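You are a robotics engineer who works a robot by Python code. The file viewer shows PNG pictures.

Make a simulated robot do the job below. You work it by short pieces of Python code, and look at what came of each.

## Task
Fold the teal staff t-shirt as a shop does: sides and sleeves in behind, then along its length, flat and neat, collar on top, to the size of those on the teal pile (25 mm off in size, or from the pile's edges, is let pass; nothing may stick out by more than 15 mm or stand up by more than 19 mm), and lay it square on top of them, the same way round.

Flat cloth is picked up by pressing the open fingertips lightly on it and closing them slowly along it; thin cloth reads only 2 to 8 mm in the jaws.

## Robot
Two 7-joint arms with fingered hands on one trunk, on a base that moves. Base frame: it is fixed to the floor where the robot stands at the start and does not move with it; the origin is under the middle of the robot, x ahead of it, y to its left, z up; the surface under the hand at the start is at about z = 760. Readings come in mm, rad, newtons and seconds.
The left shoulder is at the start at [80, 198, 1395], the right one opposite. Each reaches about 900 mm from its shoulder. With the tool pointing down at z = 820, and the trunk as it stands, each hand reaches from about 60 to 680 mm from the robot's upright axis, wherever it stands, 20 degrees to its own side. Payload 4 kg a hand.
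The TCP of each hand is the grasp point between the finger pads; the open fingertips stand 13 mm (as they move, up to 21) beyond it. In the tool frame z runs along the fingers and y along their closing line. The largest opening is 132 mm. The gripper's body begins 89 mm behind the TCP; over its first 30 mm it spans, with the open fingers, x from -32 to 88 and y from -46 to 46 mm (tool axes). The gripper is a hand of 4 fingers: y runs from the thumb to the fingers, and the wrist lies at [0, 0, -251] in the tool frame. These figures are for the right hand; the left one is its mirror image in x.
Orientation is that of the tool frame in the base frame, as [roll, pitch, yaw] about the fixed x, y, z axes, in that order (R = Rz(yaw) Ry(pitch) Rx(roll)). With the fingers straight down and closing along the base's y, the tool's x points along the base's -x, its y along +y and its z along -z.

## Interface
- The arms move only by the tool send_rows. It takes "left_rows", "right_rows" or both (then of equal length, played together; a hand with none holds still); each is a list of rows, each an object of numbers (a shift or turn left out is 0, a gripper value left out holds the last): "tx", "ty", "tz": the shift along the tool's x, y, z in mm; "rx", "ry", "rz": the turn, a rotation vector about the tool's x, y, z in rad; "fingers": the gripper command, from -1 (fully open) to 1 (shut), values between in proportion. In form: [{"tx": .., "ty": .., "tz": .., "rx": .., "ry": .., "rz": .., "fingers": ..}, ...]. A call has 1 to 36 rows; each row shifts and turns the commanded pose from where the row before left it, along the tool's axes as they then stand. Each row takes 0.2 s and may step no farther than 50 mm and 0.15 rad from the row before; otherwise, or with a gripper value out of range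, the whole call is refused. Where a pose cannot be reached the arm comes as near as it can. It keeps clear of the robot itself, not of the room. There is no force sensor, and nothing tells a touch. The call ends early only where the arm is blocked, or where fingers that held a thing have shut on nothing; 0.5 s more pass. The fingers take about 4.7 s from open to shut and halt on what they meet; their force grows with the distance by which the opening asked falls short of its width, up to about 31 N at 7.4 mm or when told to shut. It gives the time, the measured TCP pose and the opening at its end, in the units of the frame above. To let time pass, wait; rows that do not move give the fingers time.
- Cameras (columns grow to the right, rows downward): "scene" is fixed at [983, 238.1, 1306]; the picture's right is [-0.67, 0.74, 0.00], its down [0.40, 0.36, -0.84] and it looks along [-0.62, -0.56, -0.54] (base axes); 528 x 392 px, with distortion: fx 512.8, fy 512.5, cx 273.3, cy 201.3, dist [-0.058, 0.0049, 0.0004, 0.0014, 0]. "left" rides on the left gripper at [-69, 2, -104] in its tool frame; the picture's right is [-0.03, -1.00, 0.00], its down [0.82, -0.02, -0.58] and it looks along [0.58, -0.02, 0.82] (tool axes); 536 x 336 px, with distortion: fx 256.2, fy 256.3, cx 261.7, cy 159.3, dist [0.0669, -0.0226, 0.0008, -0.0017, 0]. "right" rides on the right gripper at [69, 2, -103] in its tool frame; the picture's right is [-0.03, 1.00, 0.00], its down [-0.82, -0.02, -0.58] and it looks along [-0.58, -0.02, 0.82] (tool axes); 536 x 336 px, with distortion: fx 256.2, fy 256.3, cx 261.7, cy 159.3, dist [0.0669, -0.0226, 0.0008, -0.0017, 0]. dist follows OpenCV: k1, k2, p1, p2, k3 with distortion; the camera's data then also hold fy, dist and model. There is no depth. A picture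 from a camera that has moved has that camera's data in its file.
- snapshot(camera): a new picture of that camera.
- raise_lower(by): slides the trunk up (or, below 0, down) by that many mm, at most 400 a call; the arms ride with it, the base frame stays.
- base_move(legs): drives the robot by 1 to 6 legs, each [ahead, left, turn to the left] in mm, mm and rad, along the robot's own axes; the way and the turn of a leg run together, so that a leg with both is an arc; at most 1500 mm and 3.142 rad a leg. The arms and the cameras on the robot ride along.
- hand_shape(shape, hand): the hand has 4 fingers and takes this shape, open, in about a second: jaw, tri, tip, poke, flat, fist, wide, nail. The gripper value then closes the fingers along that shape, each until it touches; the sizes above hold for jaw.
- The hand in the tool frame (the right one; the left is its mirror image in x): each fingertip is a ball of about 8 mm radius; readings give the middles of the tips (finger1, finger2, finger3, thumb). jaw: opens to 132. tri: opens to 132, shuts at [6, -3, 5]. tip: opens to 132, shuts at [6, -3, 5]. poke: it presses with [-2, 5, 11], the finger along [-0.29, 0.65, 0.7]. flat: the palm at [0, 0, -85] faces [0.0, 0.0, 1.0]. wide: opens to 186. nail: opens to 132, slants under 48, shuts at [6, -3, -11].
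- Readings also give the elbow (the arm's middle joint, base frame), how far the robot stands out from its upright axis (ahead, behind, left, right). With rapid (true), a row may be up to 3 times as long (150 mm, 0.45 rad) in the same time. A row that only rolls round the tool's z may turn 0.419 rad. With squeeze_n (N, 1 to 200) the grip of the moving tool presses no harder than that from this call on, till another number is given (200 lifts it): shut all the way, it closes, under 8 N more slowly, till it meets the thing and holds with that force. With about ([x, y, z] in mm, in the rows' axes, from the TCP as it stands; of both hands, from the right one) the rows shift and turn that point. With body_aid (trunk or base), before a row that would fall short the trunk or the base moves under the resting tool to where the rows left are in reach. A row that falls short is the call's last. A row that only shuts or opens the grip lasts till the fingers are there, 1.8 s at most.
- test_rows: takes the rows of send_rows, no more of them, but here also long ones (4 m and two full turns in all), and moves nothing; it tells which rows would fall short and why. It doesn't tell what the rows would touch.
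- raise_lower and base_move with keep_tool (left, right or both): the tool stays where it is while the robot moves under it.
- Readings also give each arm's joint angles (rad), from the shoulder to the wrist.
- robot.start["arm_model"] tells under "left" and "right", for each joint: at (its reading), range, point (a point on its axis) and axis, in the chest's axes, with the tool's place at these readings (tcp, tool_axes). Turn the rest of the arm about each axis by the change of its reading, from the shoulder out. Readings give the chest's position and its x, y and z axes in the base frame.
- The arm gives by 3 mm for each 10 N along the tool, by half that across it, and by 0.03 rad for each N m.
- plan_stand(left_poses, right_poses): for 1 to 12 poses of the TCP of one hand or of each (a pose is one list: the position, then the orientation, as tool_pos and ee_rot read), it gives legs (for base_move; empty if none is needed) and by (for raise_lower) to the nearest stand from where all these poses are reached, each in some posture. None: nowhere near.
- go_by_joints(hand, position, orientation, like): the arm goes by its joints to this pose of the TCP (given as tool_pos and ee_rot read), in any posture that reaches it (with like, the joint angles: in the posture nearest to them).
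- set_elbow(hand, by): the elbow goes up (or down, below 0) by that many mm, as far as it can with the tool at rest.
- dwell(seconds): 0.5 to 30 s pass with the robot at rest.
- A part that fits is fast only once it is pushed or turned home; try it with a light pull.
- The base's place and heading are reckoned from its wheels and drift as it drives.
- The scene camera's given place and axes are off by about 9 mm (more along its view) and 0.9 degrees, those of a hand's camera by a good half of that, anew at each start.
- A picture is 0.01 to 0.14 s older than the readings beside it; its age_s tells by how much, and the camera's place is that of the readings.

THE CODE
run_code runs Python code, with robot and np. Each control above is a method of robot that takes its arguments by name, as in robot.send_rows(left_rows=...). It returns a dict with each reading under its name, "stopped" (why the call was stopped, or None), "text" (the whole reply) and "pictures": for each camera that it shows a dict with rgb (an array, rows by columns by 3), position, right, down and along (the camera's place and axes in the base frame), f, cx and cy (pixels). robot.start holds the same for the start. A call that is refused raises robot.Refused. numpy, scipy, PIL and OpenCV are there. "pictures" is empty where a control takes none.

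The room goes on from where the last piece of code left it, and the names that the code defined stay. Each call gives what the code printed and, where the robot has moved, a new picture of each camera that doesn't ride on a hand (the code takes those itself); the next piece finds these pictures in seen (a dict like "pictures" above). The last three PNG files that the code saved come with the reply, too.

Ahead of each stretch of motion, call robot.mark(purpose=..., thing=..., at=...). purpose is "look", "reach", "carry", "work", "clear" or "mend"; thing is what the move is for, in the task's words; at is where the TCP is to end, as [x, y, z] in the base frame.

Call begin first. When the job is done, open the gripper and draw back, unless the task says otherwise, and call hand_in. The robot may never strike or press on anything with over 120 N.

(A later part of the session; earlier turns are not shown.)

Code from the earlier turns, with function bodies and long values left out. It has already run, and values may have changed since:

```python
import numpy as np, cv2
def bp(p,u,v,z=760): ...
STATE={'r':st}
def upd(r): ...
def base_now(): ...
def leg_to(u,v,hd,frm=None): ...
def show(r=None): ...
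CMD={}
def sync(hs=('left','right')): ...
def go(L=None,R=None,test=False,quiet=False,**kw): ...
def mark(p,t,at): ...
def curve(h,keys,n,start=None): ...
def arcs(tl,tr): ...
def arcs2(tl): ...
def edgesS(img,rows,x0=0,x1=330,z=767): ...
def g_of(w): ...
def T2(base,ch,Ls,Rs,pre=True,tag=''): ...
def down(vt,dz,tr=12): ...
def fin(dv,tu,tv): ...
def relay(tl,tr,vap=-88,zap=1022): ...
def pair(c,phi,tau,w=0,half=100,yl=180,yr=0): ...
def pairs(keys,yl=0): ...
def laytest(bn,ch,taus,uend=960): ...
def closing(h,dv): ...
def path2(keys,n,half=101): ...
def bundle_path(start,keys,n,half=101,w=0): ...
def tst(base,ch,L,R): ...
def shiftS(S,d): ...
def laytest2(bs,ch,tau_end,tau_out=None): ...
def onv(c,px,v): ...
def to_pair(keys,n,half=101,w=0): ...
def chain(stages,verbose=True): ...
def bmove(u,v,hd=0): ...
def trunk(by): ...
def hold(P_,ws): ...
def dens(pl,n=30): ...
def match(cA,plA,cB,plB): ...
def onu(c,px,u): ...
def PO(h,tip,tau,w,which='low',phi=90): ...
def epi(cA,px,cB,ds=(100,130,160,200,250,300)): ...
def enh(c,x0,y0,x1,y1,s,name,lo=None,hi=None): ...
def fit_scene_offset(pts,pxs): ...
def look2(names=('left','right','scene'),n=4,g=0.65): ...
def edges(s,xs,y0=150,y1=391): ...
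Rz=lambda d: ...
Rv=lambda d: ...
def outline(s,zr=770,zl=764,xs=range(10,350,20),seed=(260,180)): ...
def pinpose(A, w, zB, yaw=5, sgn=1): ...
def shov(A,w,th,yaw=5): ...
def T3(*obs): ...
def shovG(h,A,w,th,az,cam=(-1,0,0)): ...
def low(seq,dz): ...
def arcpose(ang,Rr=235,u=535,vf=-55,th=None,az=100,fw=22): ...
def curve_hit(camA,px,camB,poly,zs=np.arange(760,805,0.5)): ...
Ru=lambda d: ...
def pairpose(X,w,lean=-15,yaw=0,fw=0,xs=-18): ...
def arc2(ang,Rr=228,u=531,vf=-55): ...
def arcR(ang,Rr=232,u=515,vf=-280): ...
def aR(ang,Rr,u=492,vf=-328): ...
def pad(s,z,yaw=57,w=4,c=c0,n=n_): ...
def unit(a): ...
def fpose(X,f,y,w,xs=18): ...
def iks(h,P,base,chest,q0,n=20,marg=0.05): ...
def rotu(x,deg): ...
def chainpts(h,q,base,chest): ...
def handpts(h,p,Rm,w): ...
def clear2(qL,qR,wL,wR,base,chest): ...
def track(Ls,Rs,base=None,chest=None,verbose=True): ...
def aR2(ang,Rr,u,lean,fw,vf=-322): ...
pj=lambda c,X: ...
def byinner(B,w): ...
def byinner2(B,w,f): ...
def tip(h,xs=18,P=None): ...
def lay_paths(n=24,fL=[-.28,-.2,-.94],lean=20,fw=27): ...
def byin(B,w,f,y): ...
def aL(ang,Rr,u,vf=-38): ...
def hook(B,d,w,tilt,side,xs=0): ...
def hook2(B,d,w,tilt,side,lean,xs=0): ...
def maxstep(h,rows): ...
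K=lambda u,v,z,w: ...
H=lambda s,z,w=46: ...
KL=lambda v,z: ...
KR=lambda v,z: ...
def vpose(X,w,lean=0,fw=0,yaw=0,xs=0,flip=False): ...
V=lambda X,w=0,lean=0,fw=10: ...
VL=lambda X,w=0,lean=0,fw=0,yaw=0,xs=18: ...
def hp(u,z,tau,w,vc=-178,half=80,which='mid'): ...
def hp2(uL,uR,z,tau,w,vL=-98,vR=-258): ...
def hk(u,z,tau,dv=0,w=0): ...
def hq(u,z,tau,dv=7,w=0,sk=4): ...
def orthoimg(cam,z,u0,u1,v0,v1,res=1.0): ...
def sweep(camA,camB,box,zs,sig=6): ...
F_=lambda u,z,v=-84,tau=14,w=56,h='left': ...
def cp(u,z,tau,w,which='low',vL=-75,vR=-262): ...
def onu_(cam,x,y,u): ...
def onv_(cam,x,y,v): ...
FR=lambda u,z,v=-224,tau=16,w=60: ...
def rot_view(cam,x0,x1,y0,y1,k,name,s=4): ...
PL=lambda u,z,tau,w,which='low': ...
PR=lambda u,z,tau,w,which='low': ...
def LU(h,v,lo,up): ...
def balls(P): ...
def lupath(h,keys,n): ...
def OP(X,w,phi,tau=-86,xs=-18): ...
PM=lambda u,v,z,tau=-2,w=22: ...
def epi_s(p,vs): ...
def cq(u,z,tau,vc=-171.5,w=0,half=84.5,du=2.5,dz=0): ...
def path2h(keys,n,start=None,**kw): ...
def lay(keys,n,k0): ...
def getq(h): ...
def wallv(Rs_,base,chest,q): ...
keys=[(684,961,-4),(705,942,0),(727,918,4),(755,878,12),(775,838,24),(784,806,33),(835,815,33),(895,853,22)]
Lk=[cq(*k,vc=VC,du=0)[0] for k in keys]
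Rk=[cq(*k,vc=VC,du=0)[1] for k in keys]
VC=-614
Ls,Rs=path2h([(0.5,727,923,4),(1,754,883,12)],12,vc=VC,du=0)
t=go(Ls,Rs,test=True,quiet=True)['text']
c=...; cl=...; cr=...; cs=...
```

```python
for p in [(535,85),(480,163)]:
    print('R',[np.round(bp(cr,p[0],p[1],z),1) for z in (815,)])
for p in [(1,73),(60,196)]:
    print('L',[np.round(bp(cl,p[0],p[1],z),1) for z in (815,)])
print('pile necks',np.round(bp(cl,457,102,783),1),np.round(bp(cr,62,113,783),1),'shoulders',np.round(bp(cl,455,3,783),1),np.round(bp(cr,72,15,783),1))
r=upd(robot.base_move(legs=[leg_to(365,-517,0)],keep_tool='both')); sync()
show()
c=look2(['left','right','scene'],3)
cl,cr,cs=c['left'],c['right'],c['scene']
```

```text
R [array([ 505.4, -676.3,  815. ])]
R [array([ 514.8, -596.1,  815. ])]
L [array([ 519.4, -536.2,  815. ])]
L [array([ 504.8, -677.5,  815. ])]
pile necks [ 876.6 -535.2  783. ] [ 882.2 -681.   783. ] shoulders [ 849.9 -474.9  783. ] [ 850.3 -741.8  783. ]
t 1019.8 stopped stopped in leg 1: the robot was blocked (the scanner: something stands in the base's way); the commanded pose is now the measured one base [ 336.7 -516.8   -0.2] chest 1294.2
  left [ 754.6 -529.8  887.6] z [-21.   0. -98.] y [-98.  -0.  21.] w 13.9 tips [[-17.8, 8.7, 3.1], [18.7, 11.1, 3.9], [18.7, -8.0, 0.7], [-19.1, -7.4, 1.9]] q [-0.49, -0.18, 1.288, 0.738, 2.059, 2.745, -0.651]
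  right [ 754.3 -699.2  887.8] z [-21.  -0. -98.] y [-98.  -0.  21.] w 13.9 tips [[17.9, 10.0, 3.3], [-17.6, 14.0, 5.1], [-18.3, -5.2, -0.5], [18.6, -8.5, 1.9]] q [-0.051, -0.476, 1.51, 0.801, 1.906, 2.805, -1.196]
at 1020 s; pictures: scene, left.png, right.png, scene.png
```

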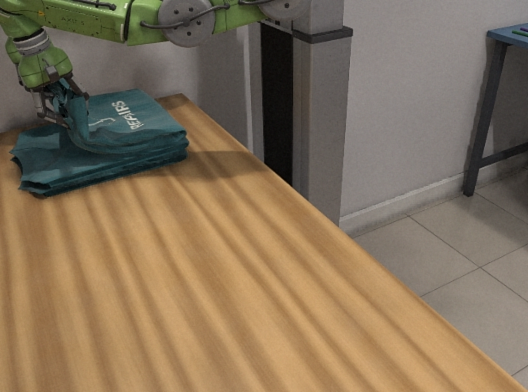

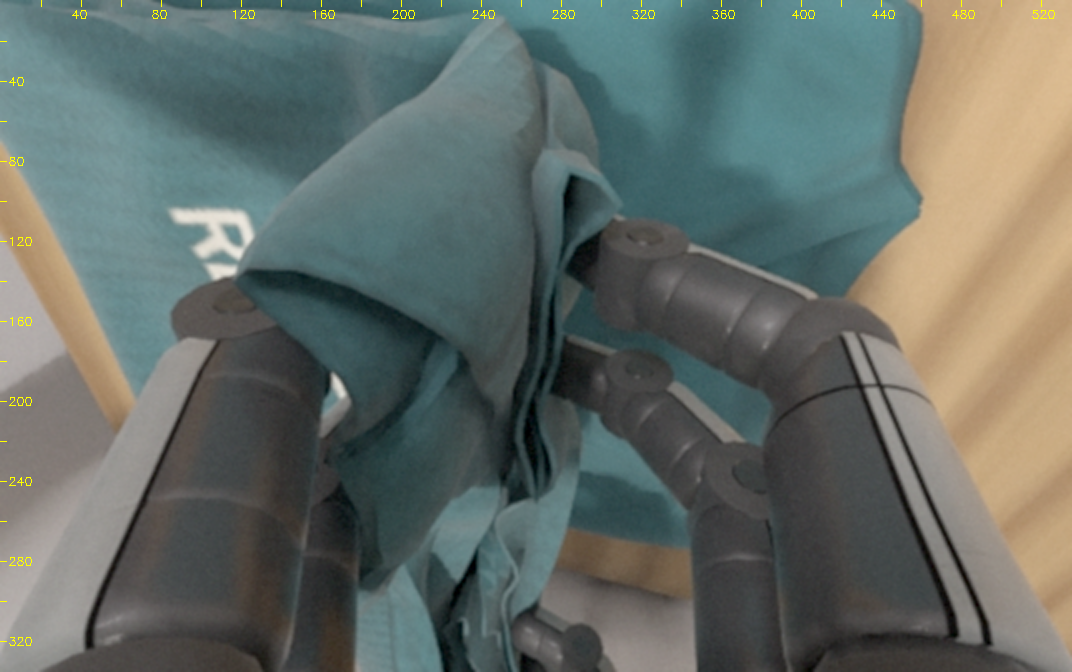

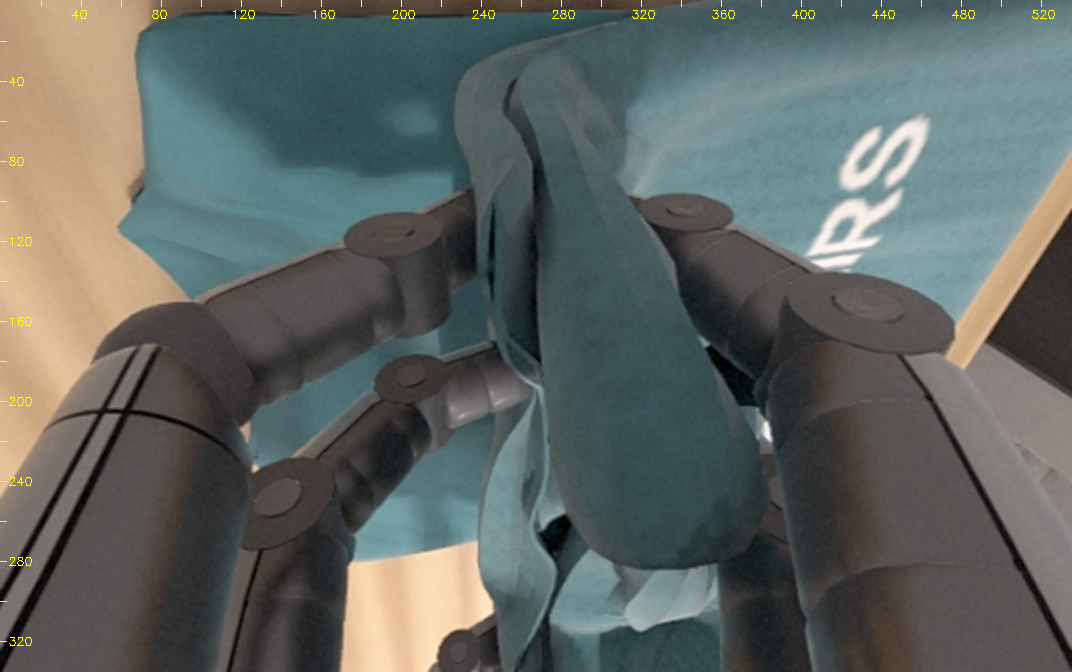

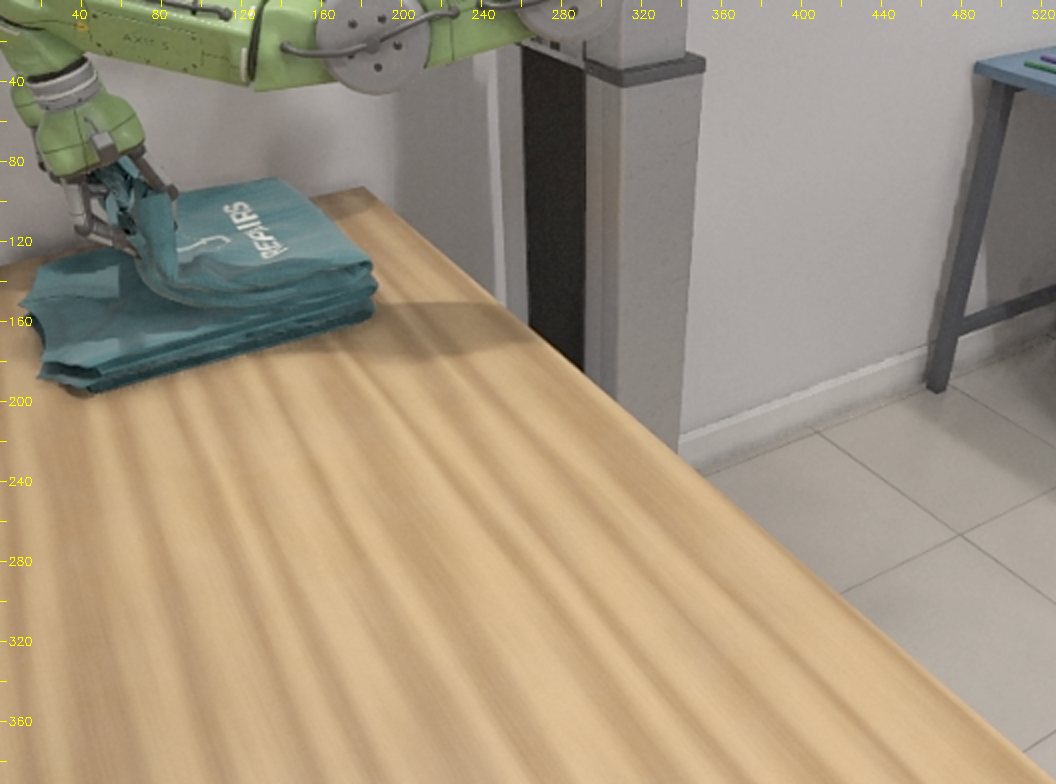

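```python
sync()
print('pile necks',np.round(bp(cl,458,103,783),1),np.round(bp(cr,59,114,783),1),'shoulders',np.round(bp(cl,457,5,783),1),np.round(bp(cr,70,16,783),1))
VC=-611
keys=[(770,843,24),(780,806,33),(835,815,33),(895,853,22),(900,900,15)]
Lk=[cq(*k,vc=VC,du=0)[0] for k in keys]; Rk=[cq(*k,vc=VC,du=0)[1] for k in keys]
b0=base_now()
for ch in (1294,1270):
    q=np.array(STATE['r']['right_joint angles'])
    res,q=wallv(Rk,b0,ch,q)
    q=np.array(STATE['r']['left_joint angles']); 
    for k,x,P in zip(keys,res,Lk):
        e,q,_=iks('left',P,b0,ch,q,n=1)[0]
        print('  ',ch,k,x,round(e,1),np.round(q,2).tolist())
Ls,Rs=path2h([(0.25,770,843,24),(0.5,780,806,33),(0.75,835,815,33),(1,895,853,22)],28,vc=VC,du=0)
print(go(Ls,Rs,test=True,quiet=True)['text'][:100])
for w in (0,40,56,70):
    P=cq(780,806,33,vc=VC,du=0,w=w)[0]
    print(w,np.round(balls(P),0).tolist())
```

```text
pile necks [ 875.9 -534.8  783. ] [ 881.8 -681.8  783. ] shoulders [ 849.8 -475.3  783. ] [ 849.6 -742.4  783. ]
   1294 (770, 843, 24) (0.0, -770, [-0.04, -0.09, 1.26, 0.46, 1.91, 2.81, -1.2]) 0.0 [-0.42, 0.17, 0.97, 0.51, 2.16, 2.73, -0.7]
   1294 (780, 806, 33) (0.0, -768, [-0.04, 0.24, 0.88, 0.34, 1.95, 2.77, -1.17]) 0.0 [-0.39, 0.52, 0.53, 0.4, 2.3, 2.6, -0.64]
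   1294 (835, 815, 33) (0.0, -766, [-0.04, 0.63, 0.45, 0.33, 2.06, 2.65, -1.07]) 3.0 [-0.35, 1.15, -0.21, 0.33, 2.52, 2.26, -0.47]
   1294 (895, 853, 22) (0.0, -766, [-0.04, 0.67, 0.46, 0.45, 2.11, 2.58, -1.01]) 0.0 [-0.34, 1.12, -0.11, 0.44, 2.44, 2.29, -0.48]
   1294 (900, 900, 15) (0.0, -767, [-0.04, 0.46, 0.81, 0.48, 2.01, 2.69, -1.11]) 0.0 [-0.36, 0.73, 0.43, 0.56, 2.19, 2.59, -0.66]
   1270 (770, 843, 24) (0.0, -770, [-0.04, -0.11, 1.42, 0.32, 1.91, 2.81, -1.2]) 0.0 [-0.42, 0.15, 1.09, 0.43, 2.09, 2.8, -0.76]
   1270 (780, 806, 33) (0.0, -768, [-0.04, 0.21, 1.05, 0.21, 1.93, 2.79, -1.19]) 0.0 [-0.39, 0.47, 0.66, 0.35, 2.21, 2.71, -0.73]
   1270 (835, 815, 33) (0.0, -766, [-0.04, 0.58, 0.63, 0.23, 2.0, 2.72, -1.13]) 0.0 [-0.35, 0.99, 0.06, 0.32, 2.39, 2.47, -0.59]
   1270 (895, 853, 22) (0.0, -766, [-0.04, 0.64, 0.6, 0.37, 2.05, 2.64, -1.07]) 0.0 [-0.34, 0.99, 0.14, 0.4, 2.35, 2.42, -0.56]
   1270 (900, 900, 15) (0.0, -767, [-0.04, 0.46, 0.94, 0.37, 1.98, 2.73, -1.14]) 0.0 [-0.36, 0.71, 0.6, 0.43, 2.17, 2.61, -0.68]
every row is in reach
left fingertips at the last pose, as now bent (base frame): [[696.0, -749.0, 858.0], [684.0, -783.0, 858.0], [701.0, -789.0, 853.0], [712.0, -753.0, 852.0]]
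right fingertips at the last pose, as now bent (base frame): [[634.0, -945.0, 859.0], [641.0, -909.0, 858.0], [660.0, -915.0, 855.0], [651.0, -951.0, 852.0]]
every row is in reach
left fingertips at the last pose, as now bent (base frame): [[696.0, -749.0, 8
0 [[773.0, -526.0, 810.0], [787.0, -526.0, 802.0]]
40 [[757.0, -526.0, 821.0], [803.0, -526.0, 791.0]]
56 [[750.0, -526.0, 826.0], [810.0, -526.0, 786.0]]
70 [[744.0, -526.0, 829.0], [816.0, -526.0, 783.0]]
at 1020 s; pictures: scene
```

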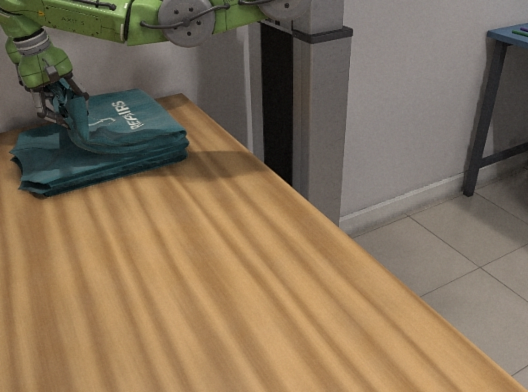

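```python
Ls,Rs=path2h([(0.5,770,843,24),(1,780,808,33)],12,vc=VC,du=0)
t=go(Ls,Rs,test=True,quiet=True)['text']
if 'every row' in t:
    r=go(Ls,Rs,quiet=True)
    c=look2(['left','right','scene'],3)
    cl,cr,cs=c['left'],c['right'],c['scene']
    enh(cs,0,60,210,210,5,'a.png')
    enh(cl,0,0,536,336,2,'b.png')
    enh(cr,0,0,536,336,2,'c.png')
    show()
else: print(t)
```

```text
every row is in reach
left fingertips at the last pose, as now bent (base frame): [[588.0, -716.0, 814.0], [575.0, -749.0, 814.0], [592.0, -755.0, 807.0], [602.0, -719.0, 806.0]]
right fingertips at the last pose, as now bent (base frame): [[525.0, -911.0, 815.0], [532.0, -875.0, 815.0], [550.0, -881.0, 809.0], [541.0, -917.0, 806.0]]
t 1022.8 stopped None base [ 336.8 -516.8   -0.2] chest 1297.9
  left [ 784.5 -528.   817.9] z [-54.  -0. -84.] y [-84.  -0.  54.] w 13.6 tips [[-18.0, 10.1, 3.0], [18.7, 11.1, 3.9], [17.4, -7.1, 0.9], [-19.1, -7.4, 1.9]] q [-0.386, 0.494, 0.623, 0.311, 2.337, 2.559, -0.613]
  right [ 784.2 -694.   817.3] z [-54.   0. -84.] y [-84.  -0.  54.] w 14.3 tips [[17.9, 10.0, 3.3], [-18.5, 14.4, 5.9], [-18.1, -3.7, -1.3], [19.3, -8.0, 1.1]] q [-0.045, 0.216, 0.977, 0.244, 2.037, 2.683, -1.087]
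at 1025 s; pictures: scene, a.png, b.png, c.png
```

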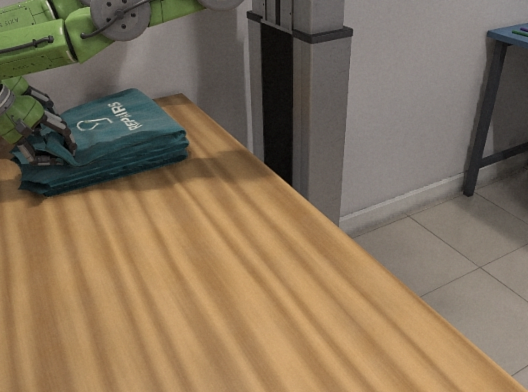

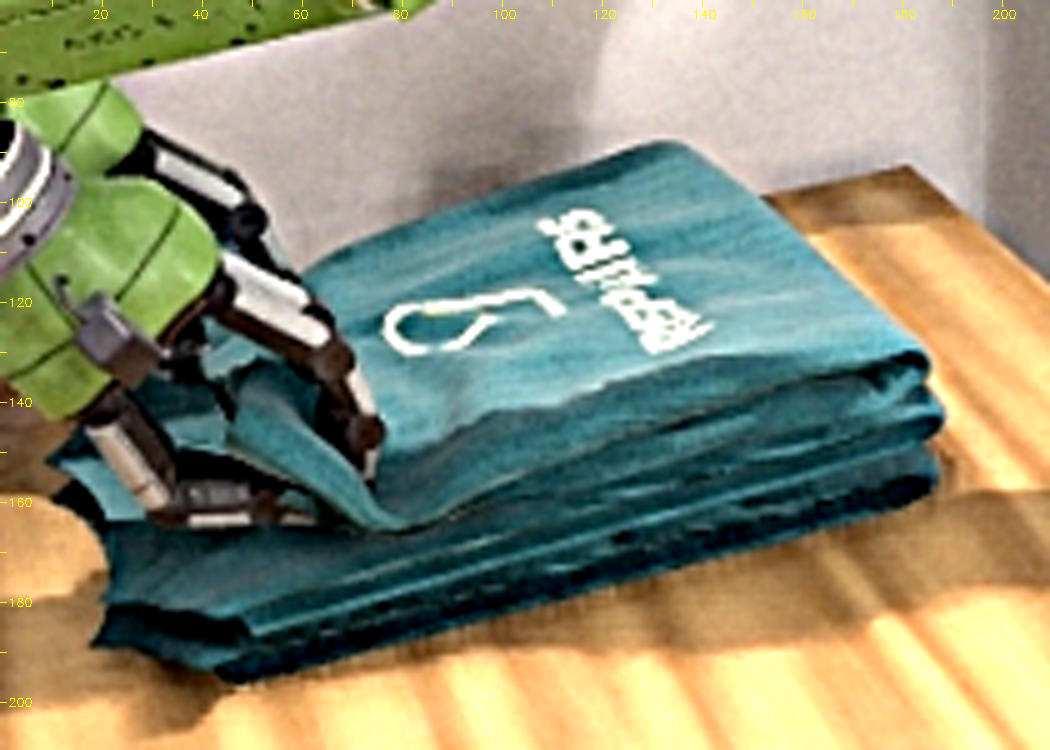

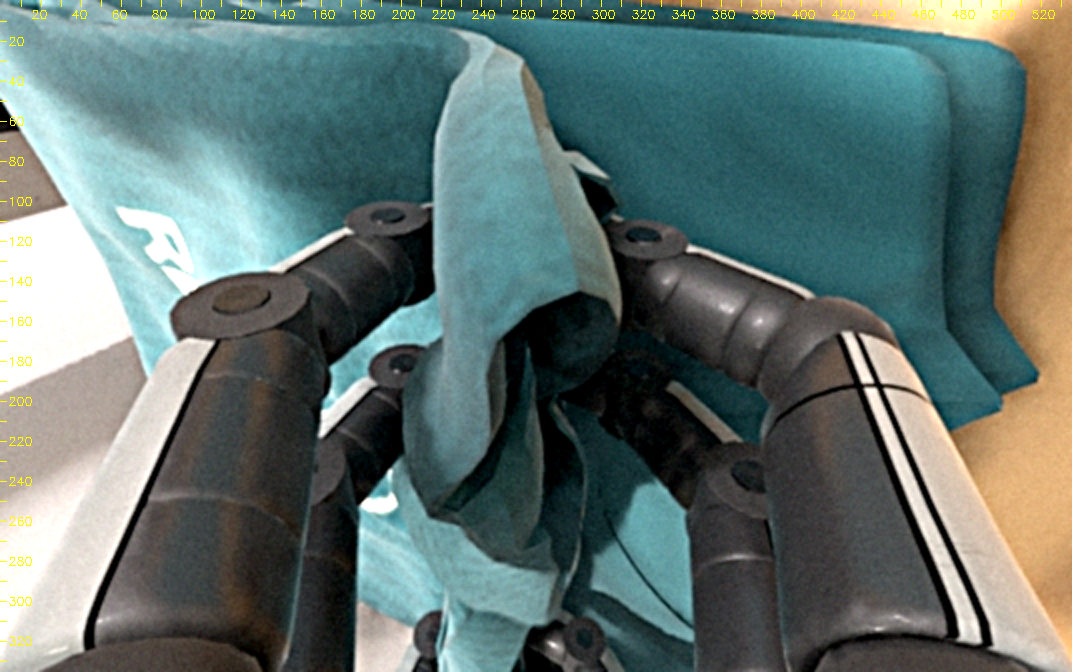

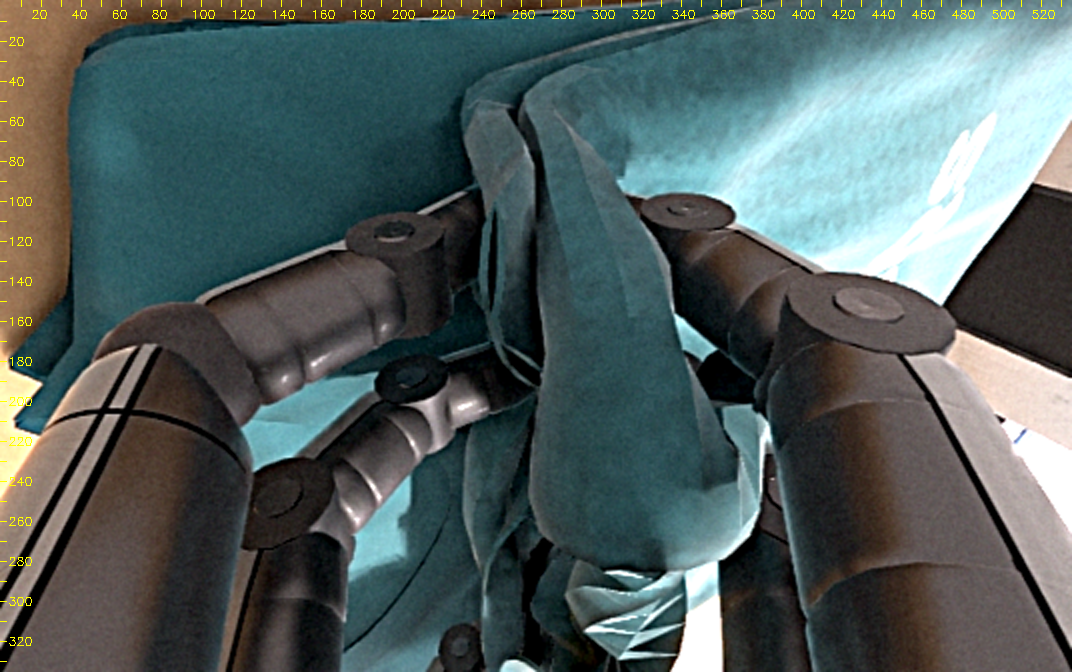

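```python
sync()
print(CMD['left'][0],CMD['right'][0],cq(780,808,33,vc=VC,du=0)[0][0])
def keypath(keys,n,vc,start=None):
    KL=[];KR=[]
    for t,u,z,tau,w in keys:
        a,b=cq(u,z,tau,vc=vc,du=0,w=w)
        KL.append((t,a[0],a[1],w)); KR.append((t,b[0],b[1],w))
    return curve('left',KL,n),curve('right',KR,n)
keys=[(0.22,784,814,33,42),(0.42,818,812,28,50),(0.66,865,806,20,50),(0.88,912,806,15,50),(1.0,922,820,13,50)]
Ls,Rs=keypath(keys,30,VC)
for P in Ls[::2]: print(np.round(P[0]).tolist(),round(P[2]),np.round(balls(P)[:,[0,2]] if isinstance(balls(P),np.ndarray) else np.array(balls(P))[:,[0,2]]).tolist())
print(go(Ls,Rs,test=True,quiet=True)['text'][:700])
```

```text
[ 784.5 -528.   817.9] [ 784.2 -694.   817.3] [ 782.7 -526.5  812.2]
[785.0, -528.0, 818.0] 6 [[772.0, 820.0], [791.0, 808.0]]
[785.0, -527.0, 818.0] 19 [[768.0, 823.0], [797.0, 804.0]]
[786.0, -527.0, 818.0] 32 [[763.0, 827.0], [803.0, 801.0]]
[787.0, -526.0, 818.0] 43 [[760.0, 830.0], [809.0, 798.0]]
[796.0, -526.0, 818.0] 45 [[767.0, 829.0], [819.0, 798.0]]
[810.0, -526.0, 817.0] 48 [[779.0, 828.0], [835.0, 797.0]]
[823.0, -526.0, 816.0] 50 [[791.0, 827.0], [850.0, 797.0]]
[835.0, -526.0, 814.0] 50 [[803.0, 824.0], [863.0, 796.0]]
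[848.0, -526.0, 812.0] 50 [[816.0, 821.0], [876.0, 795.0]]
[861.0, -526.0, 811.0] 50 [[829.0, 818.0], [890.0, 794.0]]
[876.0, -526.0, 811.0] 50 [[843.0, 817.0], [905.0, 795.0]]
[892.0, -526.0, 811.0] 50 [[859.0, 816.0], [922.0, 796.0]]
[906.0, -526.0, 811.0] 50 [[873.0, 815.0], [937.0, 797.0]]
[915.0, -526.0, 811.0] 50 [[882.0, 815.0], [946.0, 798.0]]
[921.0, -526.0, 819.0] 50 [[888.0, 822.0], [952.0, 807.0]]
every row is in reach
left fingertips at the last pose, as now bent (base frame): [[719.0, -755.0, 818.0], [707.0, -789.0, 817.0], [725.0, -795.0, 816.0], [737.0, -760.0, 815.0]]
right fingertips at the last pose, as now bent (base frame): [[657.0, -953.0, 818.0], [664.0, -918.0, 817.0], [683.0, -923.0, 819.0], [675.0, -960.0, 816.0]]
every row is in reach
left fingertips at the last pose, as now bent (base frame): [[719.0, -755.0, 818.0], [707.0, -789.0, 817.0], [725.0, -795.0, 816.0], [737.0, -760.0, 815.0]]
right fingertips at the last pose, as now bent (base frame): [[657.0, -953.0, 818.0], [664.0, -918.0, 817.0], [683.0, -923.0, 819.0], [675.0, -960.0, 816.0]]
at 1027 s; pictures: scene
```

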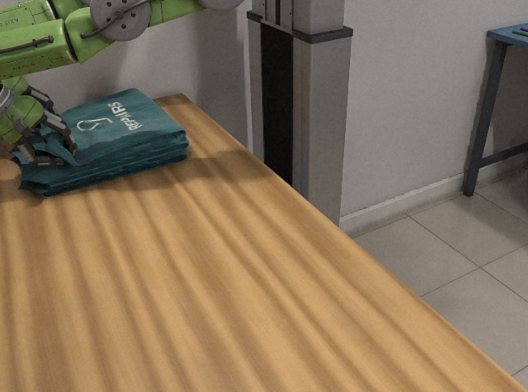

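```python
print(STATE['r']['text'][:1500])
p0=cl['position']; 
c2=look2(['left'],1)
print(p0,c2['left']['position'])
z=robot.test_rows(left_rows=[{'tx':0.0}],right_rows=[{'tx':0.0}])
print(z['text'])
print(STATE['r']['left_fingertips'],STATE['r']['left_tool_pos'])
```

```text
time_s: 1022.8
left_tool_pos: [592.0, -737.4, 817.9]
left_ee_rot: [2.567, -0.002, -1.871]
left_gripper_width: 13.6
left_shape: jaw
left_fingertips: [[-18.0, 10.1, 3.0], [18.7, 11.1, 3.9], [17.4, -7.1, 0.9], [-19.1, -7.4, 1.9]]
left_joint angles: [-0.386, 0.494, 0.623, 0.311, 2.337, 2.559, -0.613]
left_elbow: [493.0, -588.0, 1109.0]
right_tool_pos: [542.3, -895.8, 817.3]
right_ee_rot: [2.571, 0.003, -1.874]
right_gripper_width: 14.3
right_shape: jaw
right_fingertips: [[17.9, 10.0, 3.3], [-18.5, 14.4, 5.9], [-18.1, -3.7, -1.3], [19.3, -8.0, 1.1]]
right_joint angles: [-0.045, 0.216, 0.977, 0.244, 2.037, 2.683, -1.087]
right_elbow: [383.0, -860.0, 1106.0]
left joints allow a turn about the tool's z of: [2.443, -3.84]
right joints allow a turn about the tool's z of: [4.189, -1.92]
trunk travel left (down, up): [-704.0, 136.0]
robot x, y, heading: [167.9, -593.6, -0.306]
stands out: [640.0, 280.0, 290.0, 280.0]
chest position: [168.7, -595.5, 1297.9]
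chest axes: [[0.9536, -0.3009, -0.0007], [0.3009, 0.9536, 0.0], [0.0007, -0.0002, 1.0]]
[ 838.2 -460.1  905.1] [ 838.2 -460.1  905.2]
every row is in reach
left fingertips at the last pose, as now bent (base frame): [[587.0, -715.0, 815.0], [575.0, -749.0, 814.0], [591.0, -754.0, 807.0], [602.0, -719.0, 806.0]]
right fingertips at the last pose, as now bent (base frame): [[525.0, -911.0, 815.0], [532.0, -875.0, 816.0], [550.0, -881.0, 810.0], [541.0, -917.0, 807.0]]
[[-18.0, 10.1, 3.0], [18.7, 11.1, 3.9], [17.4, -7.1, 0.9], [-19.1, -7.4, 1.9]] [592.0, -737.4, 817.9]
at 1027 s; pictures: scene, left.png
```

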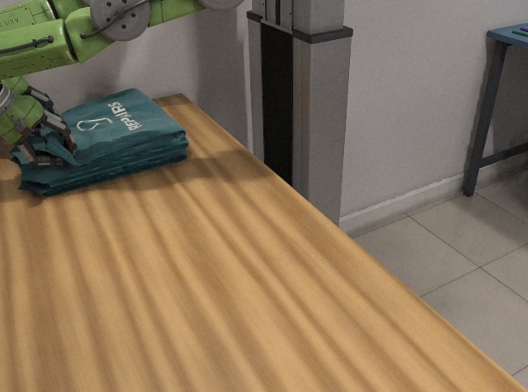

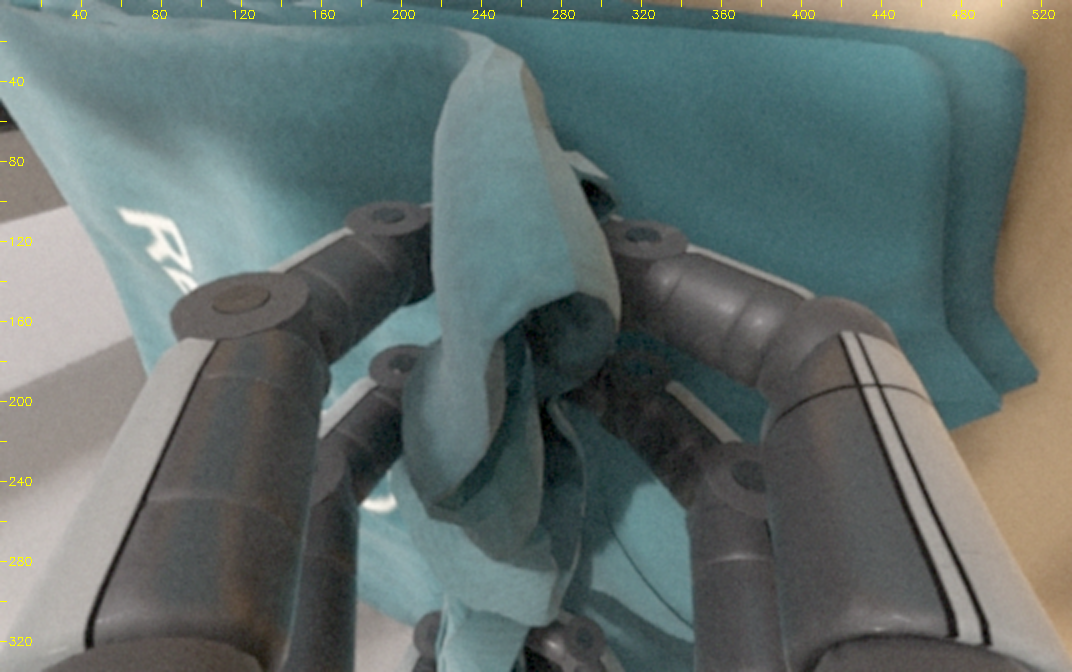

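```python
a,b=cq(780,808,33,vc=VC,du=0,w=0)
CMD['left']=a; CMD['right']=b
mark('clear','teal staff t-shirt',[922,-611,820])
keys=[(0.55,784,811,33,42),(1.0,818,810,28,50)]
Ls,Rs=keypath(keys,14,VC)
t=go(Ls,Rs,test=True,quiet=True)['text']
if 'every row' in t:
    r=go(Ls,Rs)
    c=look2(['left','right','scene'],3)
    cl,cr,cs=c['left'],c['right'],c['scene']
    enh(cs,0,60,210,210,5,'a.png')
    enh(cl,0,0,536,336,2,'b.png')
    enh(cr,0,0,536,336,2,'c.png')
else: print(t)
```

```text
every row is in reach
left fingertips at the last pose, as now bent (base frame): [[623.0, -726.0, 816.0], [611.0, -760.0, 816.0], [627.0, -766.0, 810.0], [638.0, -730.0, 809.0]]
right fingertips at the last pose, as now bent (base frame): [[561.0, -922.0, 816.0], [567.0, -886.0, 817.0], [586.0, -892.0, 813.0], [578.0, -928.0, 809.0]]
t 1031.3 stopped None base [ 336.7 -516.8   -0.2] chest 1297.9
  left [ 819.2 -528.4  823.9] z [-46.  -0. -89.] y [-89.  -0.  46.] w 51.7 tips [[-18.2, 33.2, 6.6], [18.1, 33.2, 5.4], [17.9, -33.9, 5.0], [-18.1, -32.8, 5.6]] q [-0.374, 0.595, 0.499, 0.368, 2.379, 2.452, -0.546]
  right [ 818.3 -694.1  823.9] z [-45.   0. -89.] y [-89.   1.  45.] w 52.0 tips [[17.9, 31.5, 4.4], [-18.2, 33.3, 4.9], [-18.3, -34.3, 4.4], [18.0, -32.0, 3.8]] q [-0.045, 0.304, 0.85, 0.349, 2.096, 2.606, -1.016]
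   err left [-1.2 -1.9  9.5] [-0.2 -0.8  0.2]
   err right [-2.   1.4  9.5] [-0.1 -1.  -0.4]
at 1033 s; pictures: scene, a.png, b.png, c.png
```

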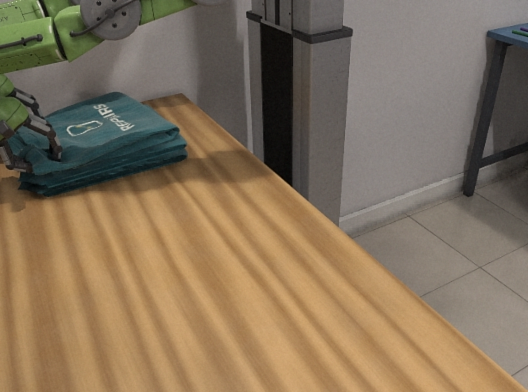

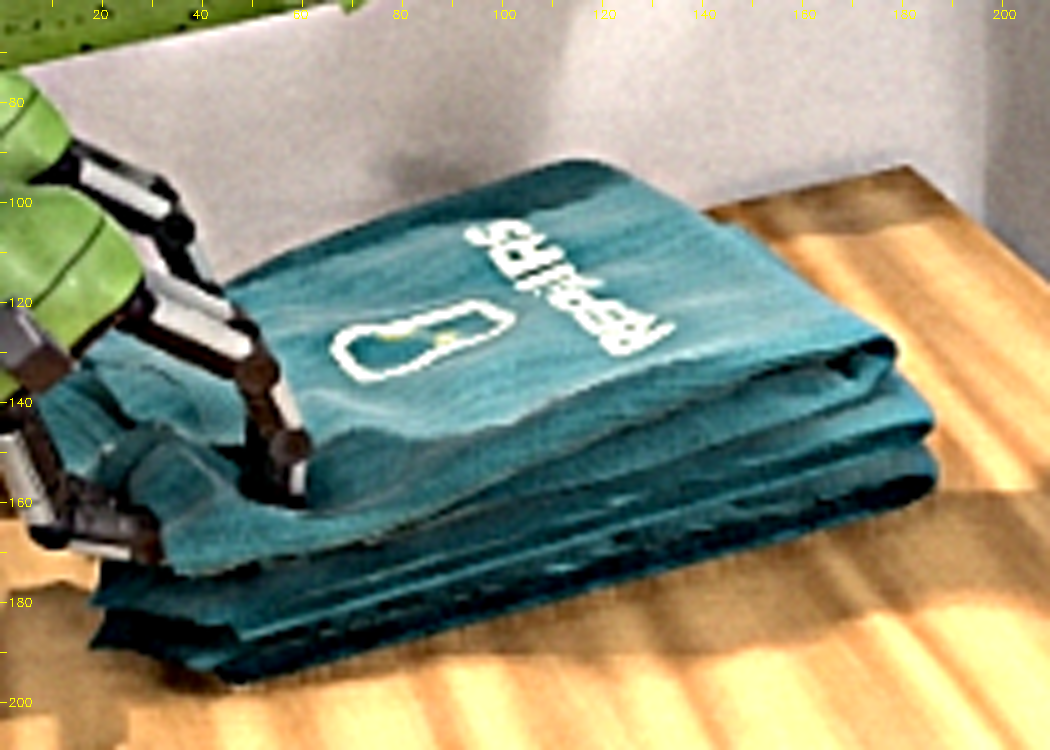

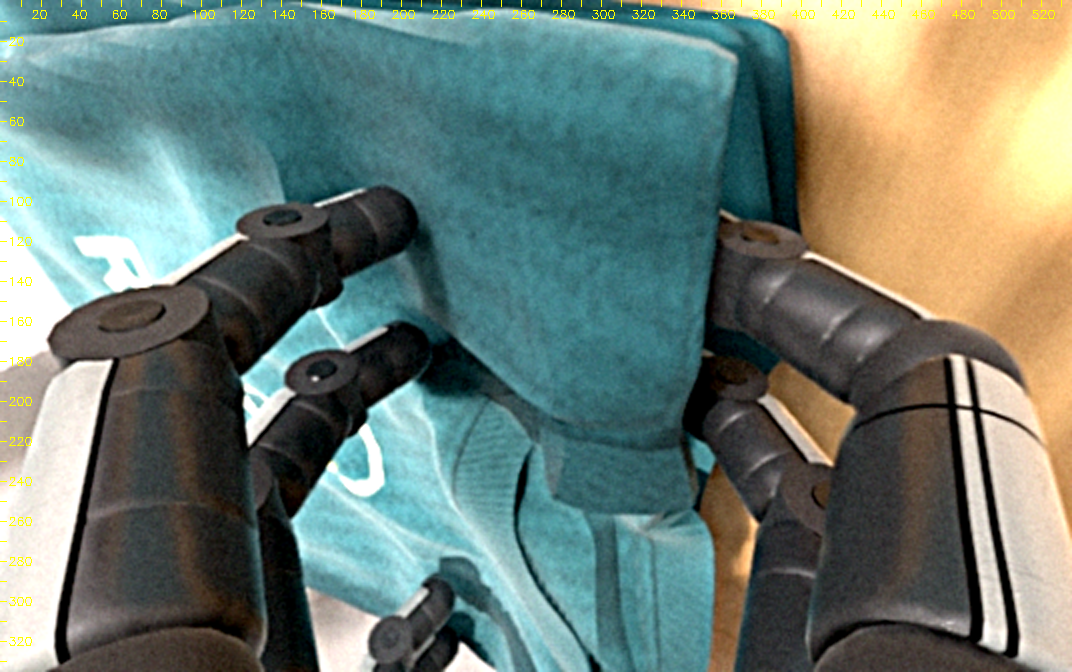

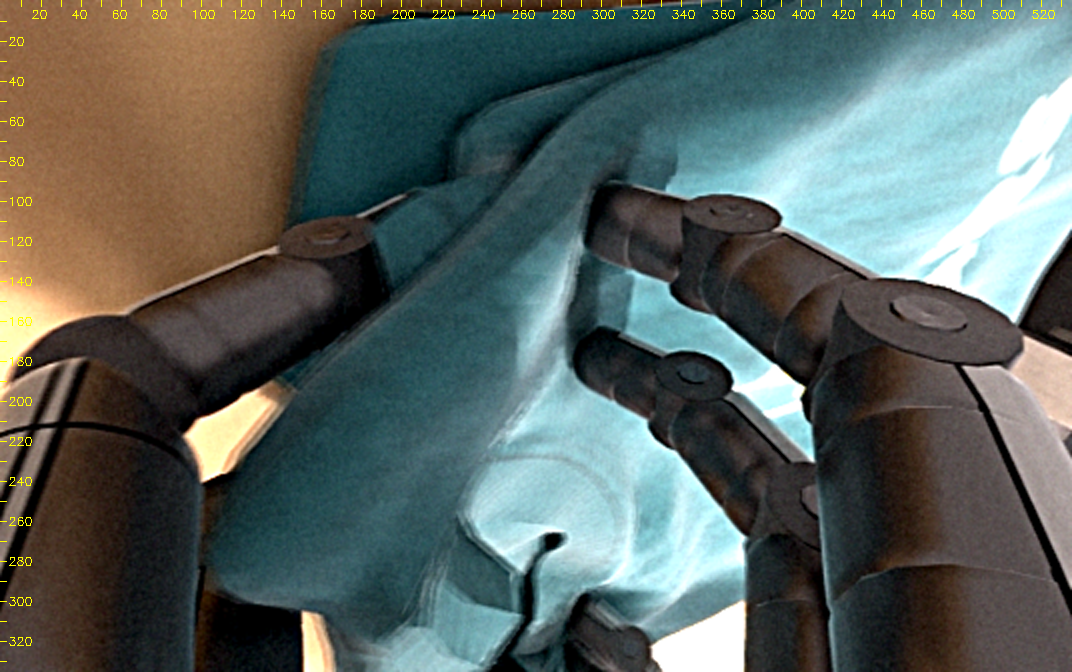

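```python
from PIL import Image
s0=robot.start['pictures']['scene']['rgb'].astype(float)
s1=cs['rgb'].astype(float)
def crop(a,x0,y0,x1,y1,s):
    import cv2
    b=a[y0:y1,x0:x1].astype(np.float32)
    lo,hi=np.percentile(b,1),np.percentile(b,99)
    b=np.clip((b-lo)/(hi-lo),0,1)**0.7*255
    return cv2.resize(b,None,fx=s,fy=s,interpolation=cv2.INTER_CUBIC).clip(0,255).astype(np.uint8)
A=np.vstack([np.hstack([crop(s0,0,140,70,205,8),crop(s1,0,140,70,205,8)]),np.hstack([crop(s0,130,105,200,170,8),crop(s1,130,105,200,170,8)])])
Image.fromarray(A).save('a.png')
enh(cr,80,0,400,220,3,'b.png')
enh(cl,160,0,480,280,3,'c.png')
```

```text
Traceback (most recent call last):
  File "code447", line 12, in <module>
    enh(cr,80,0,400,220,3,'b.png')
    ~~~^^^^^^^^^^^^^^^^^^^^^^^^^^^
  File "code164", line 6, in enh
    d['rgb']=im.astype(np.uint8); crop(d,x0,y0,x1,y1,s,name,0.9,10)
                                  ~~~~^^^^^^^^^^^^^^^^^^^^^^^^^^^^^
TypeError: crop() takes 6 positional arguments but 9 were given
at 1033 s; pictures: a.png
```

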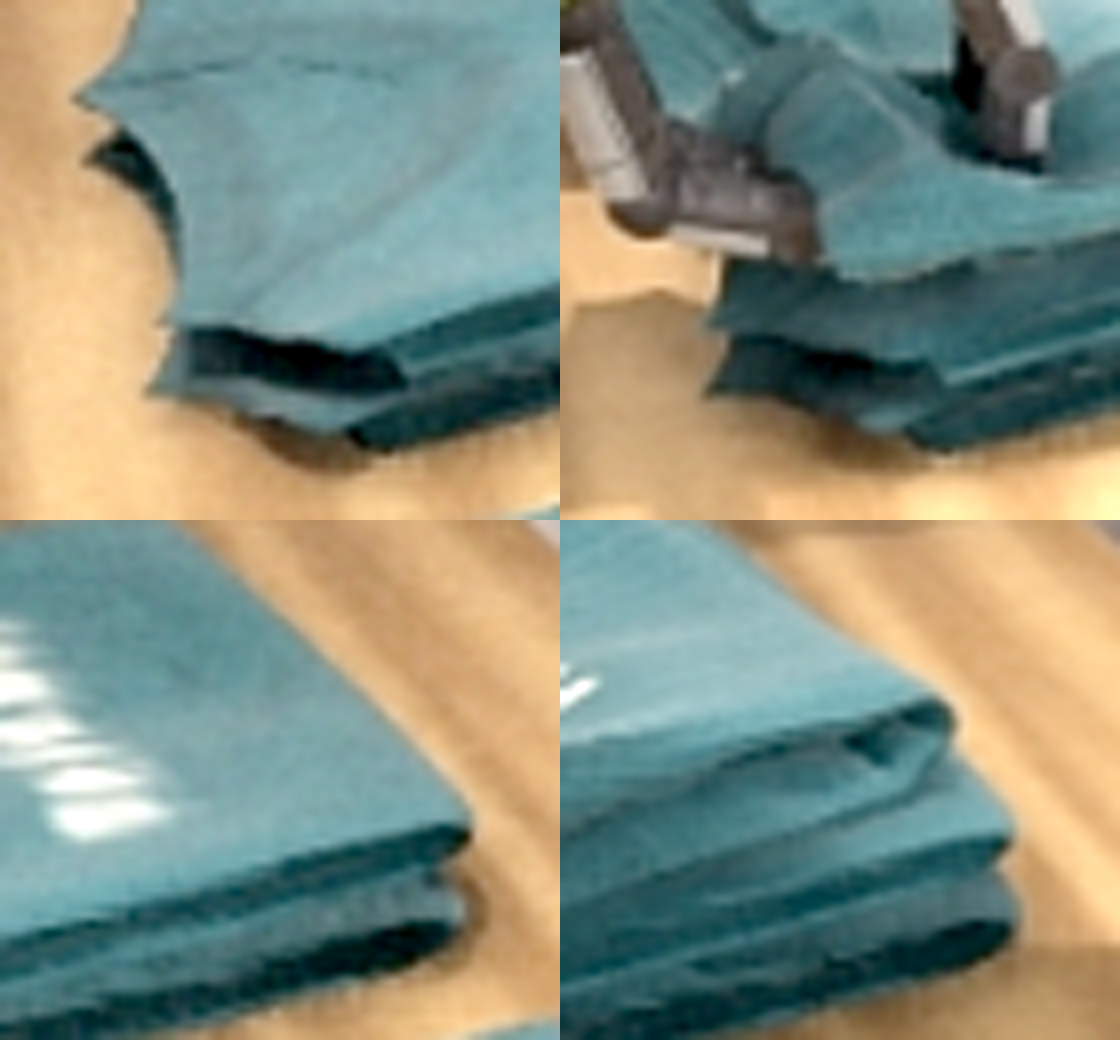

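```python
import cv2
from PIL import Image, ImageDraw
def crop(d,x0,y0,x1,y1,s,name,g=0.9,step=10):
    a=d['rgb'][y0:y1,x0:x1].astype(np.float32)/255
    a=cv2.resize(a**g,None,fx=s,fy=s,interpolation=cv2.INTER_CUBIC)
    im=Image.fromarray((a.clip(0,1)*255).astype(np.uint8)); dr=ImageDraw.Draw(im)
    for x in range((x0//step+1)*step,x1,step):
        X=(x-x0+0.5)*s; dr.line([X,0,X,6],fill=(255,255,0))
        if x%(2*step)==0: dr.text((X-8,8),str(x),fill=(255,255,0))
    for y in range((y0//step+1)*step,y1,step):
        Y=(y-y0+0.5)*s; dr.line([0,Y,6,Y],fill=(255,255,0))
        if y%(2*step)==0: dr.text((8,Y-5),str(y),fill=(255,255,0))
    im.save(name)
enh(cs,0,60,210,210,5,'a.png')
cs_prev=cs
print(CMD['left'][0],CMD['left'][2])
mark('clear','teal staff t-shirt',[945,-611,850])
keys=[(0.2,817,823,28,54),(0.5,818,828,25,68),(1.0,850,825,18,70)]
Ls,Rs=keypath(keys,11,VC)
for P in Ls: print(np.round(P[0]).tolist(),round(P[2]),np.round(np.array(balls(P))[:,[0,2]]).tolist())
t=go(Ls,Rs,test=True,quiet=True)['text']
if 'every row' in t:
    r=go(Ls,Rs)
    c=look2(['left','right','scene'],3)
    cl,cr,cs=c['left'],c['right'],c['scene']
    enh(cs,0,60,210,210,5,'a.png')
    enh(cl,0,0,536,336,2,'b.png')
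    enh(cr,0,0,536,336,2,'c.png')
else: print(t)
```

```text
[ 820.3 -526.5  814.4] 50.0
[820.0, -526.0, 822.0] 52 [[787.0, 833.0], [847.0, 801.0]]
[819.0, -526.0, 827.0] 54 [[786.0, 839.0], [848.0, 806.0]]
[819.0, -526.0, 829.0] 57 [[784.0, 842.0], [850.0, 808.0]]
[820.0, -526.0, 831.0] 62 [[783.0, 844.0], [852.0, 810.0]]
[820.0, -526.0, 832.0] 66 [[781.0, 845.0], [855.0, 810.0]]
[821.0, -526.0, 833.0] 68 [[780.0, 845.0], [857.0, 811.0]]
[823.0, -526.0, 832.0] 69 [[783.0, 844.0], [860.0, 811.0]]
[828.0, -526.0, 832.0] 69 [[787.0, 843.0], [866.0, 812.0]]
[835.0, -526.0, 832.0] 69 [[793.0, 842.0], [873.0, 812.0]]
[843.0, -526.0, 831.0] 70 [[801.0, 840.0], [882.0, 812.0]]
[852.0, -526.0, 830.0] 70 [[809.0, 838.0], [891.0, 812.0]]
every row is in reach
left fingertips at the last pose, as now bent (base frame): [[642.0, -733.0, 831.0], [631.0, -767.0, 831.0], [668.0, -778.0, 819.0], [678.0, -744.0, 820.0]]
right fingertips at the last pose, as now bent (base frame): [[582.0, -929.0, 832.0], [593.0, -894.0, 832.0], [631.0, -906.0, 819.0], [617.0, -939.0, 821.0]]
t 1035.5 stopped None base [ 336.8 -516.8   -0.2] chest 1294.8
  left [ 852.  -526.4  829.7] z [-31.  -0. -95.] y [-95.  -0.  31.] w 69.0 tips [[-18.5, 42.3, 5.9], [18.2, 41.8, 5.3], [18.0, -42.9, 5.5], [-17.3, -42.7, 5.2]] q [-0.377, 0.478, 0.59, 0.536, 2.339, 2.426, -0.525]
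  right [ 852.2 -695.2  829.8] z [-31.   0. -95.] y [-95.   0.  31.] w 69.0 tips [[17.9, 42.3, 5.8], [-18.0, 42.9, 4.8], [-17.8, -41.5, 6.4], [17.6, -42.8, 5.9]] q [-0.045, 0.222, 0.892, 0.513, 2.157, 2.52, -0.953]
   err left [ 0.4  0.1 -0.1] [-0.2  0.1  0.1]
   err right [0.7 0.3 0. ] [ 0.1 -0.  -0.1]
at 1036 s; pictures: scene, a.png, b.png, c.png
```

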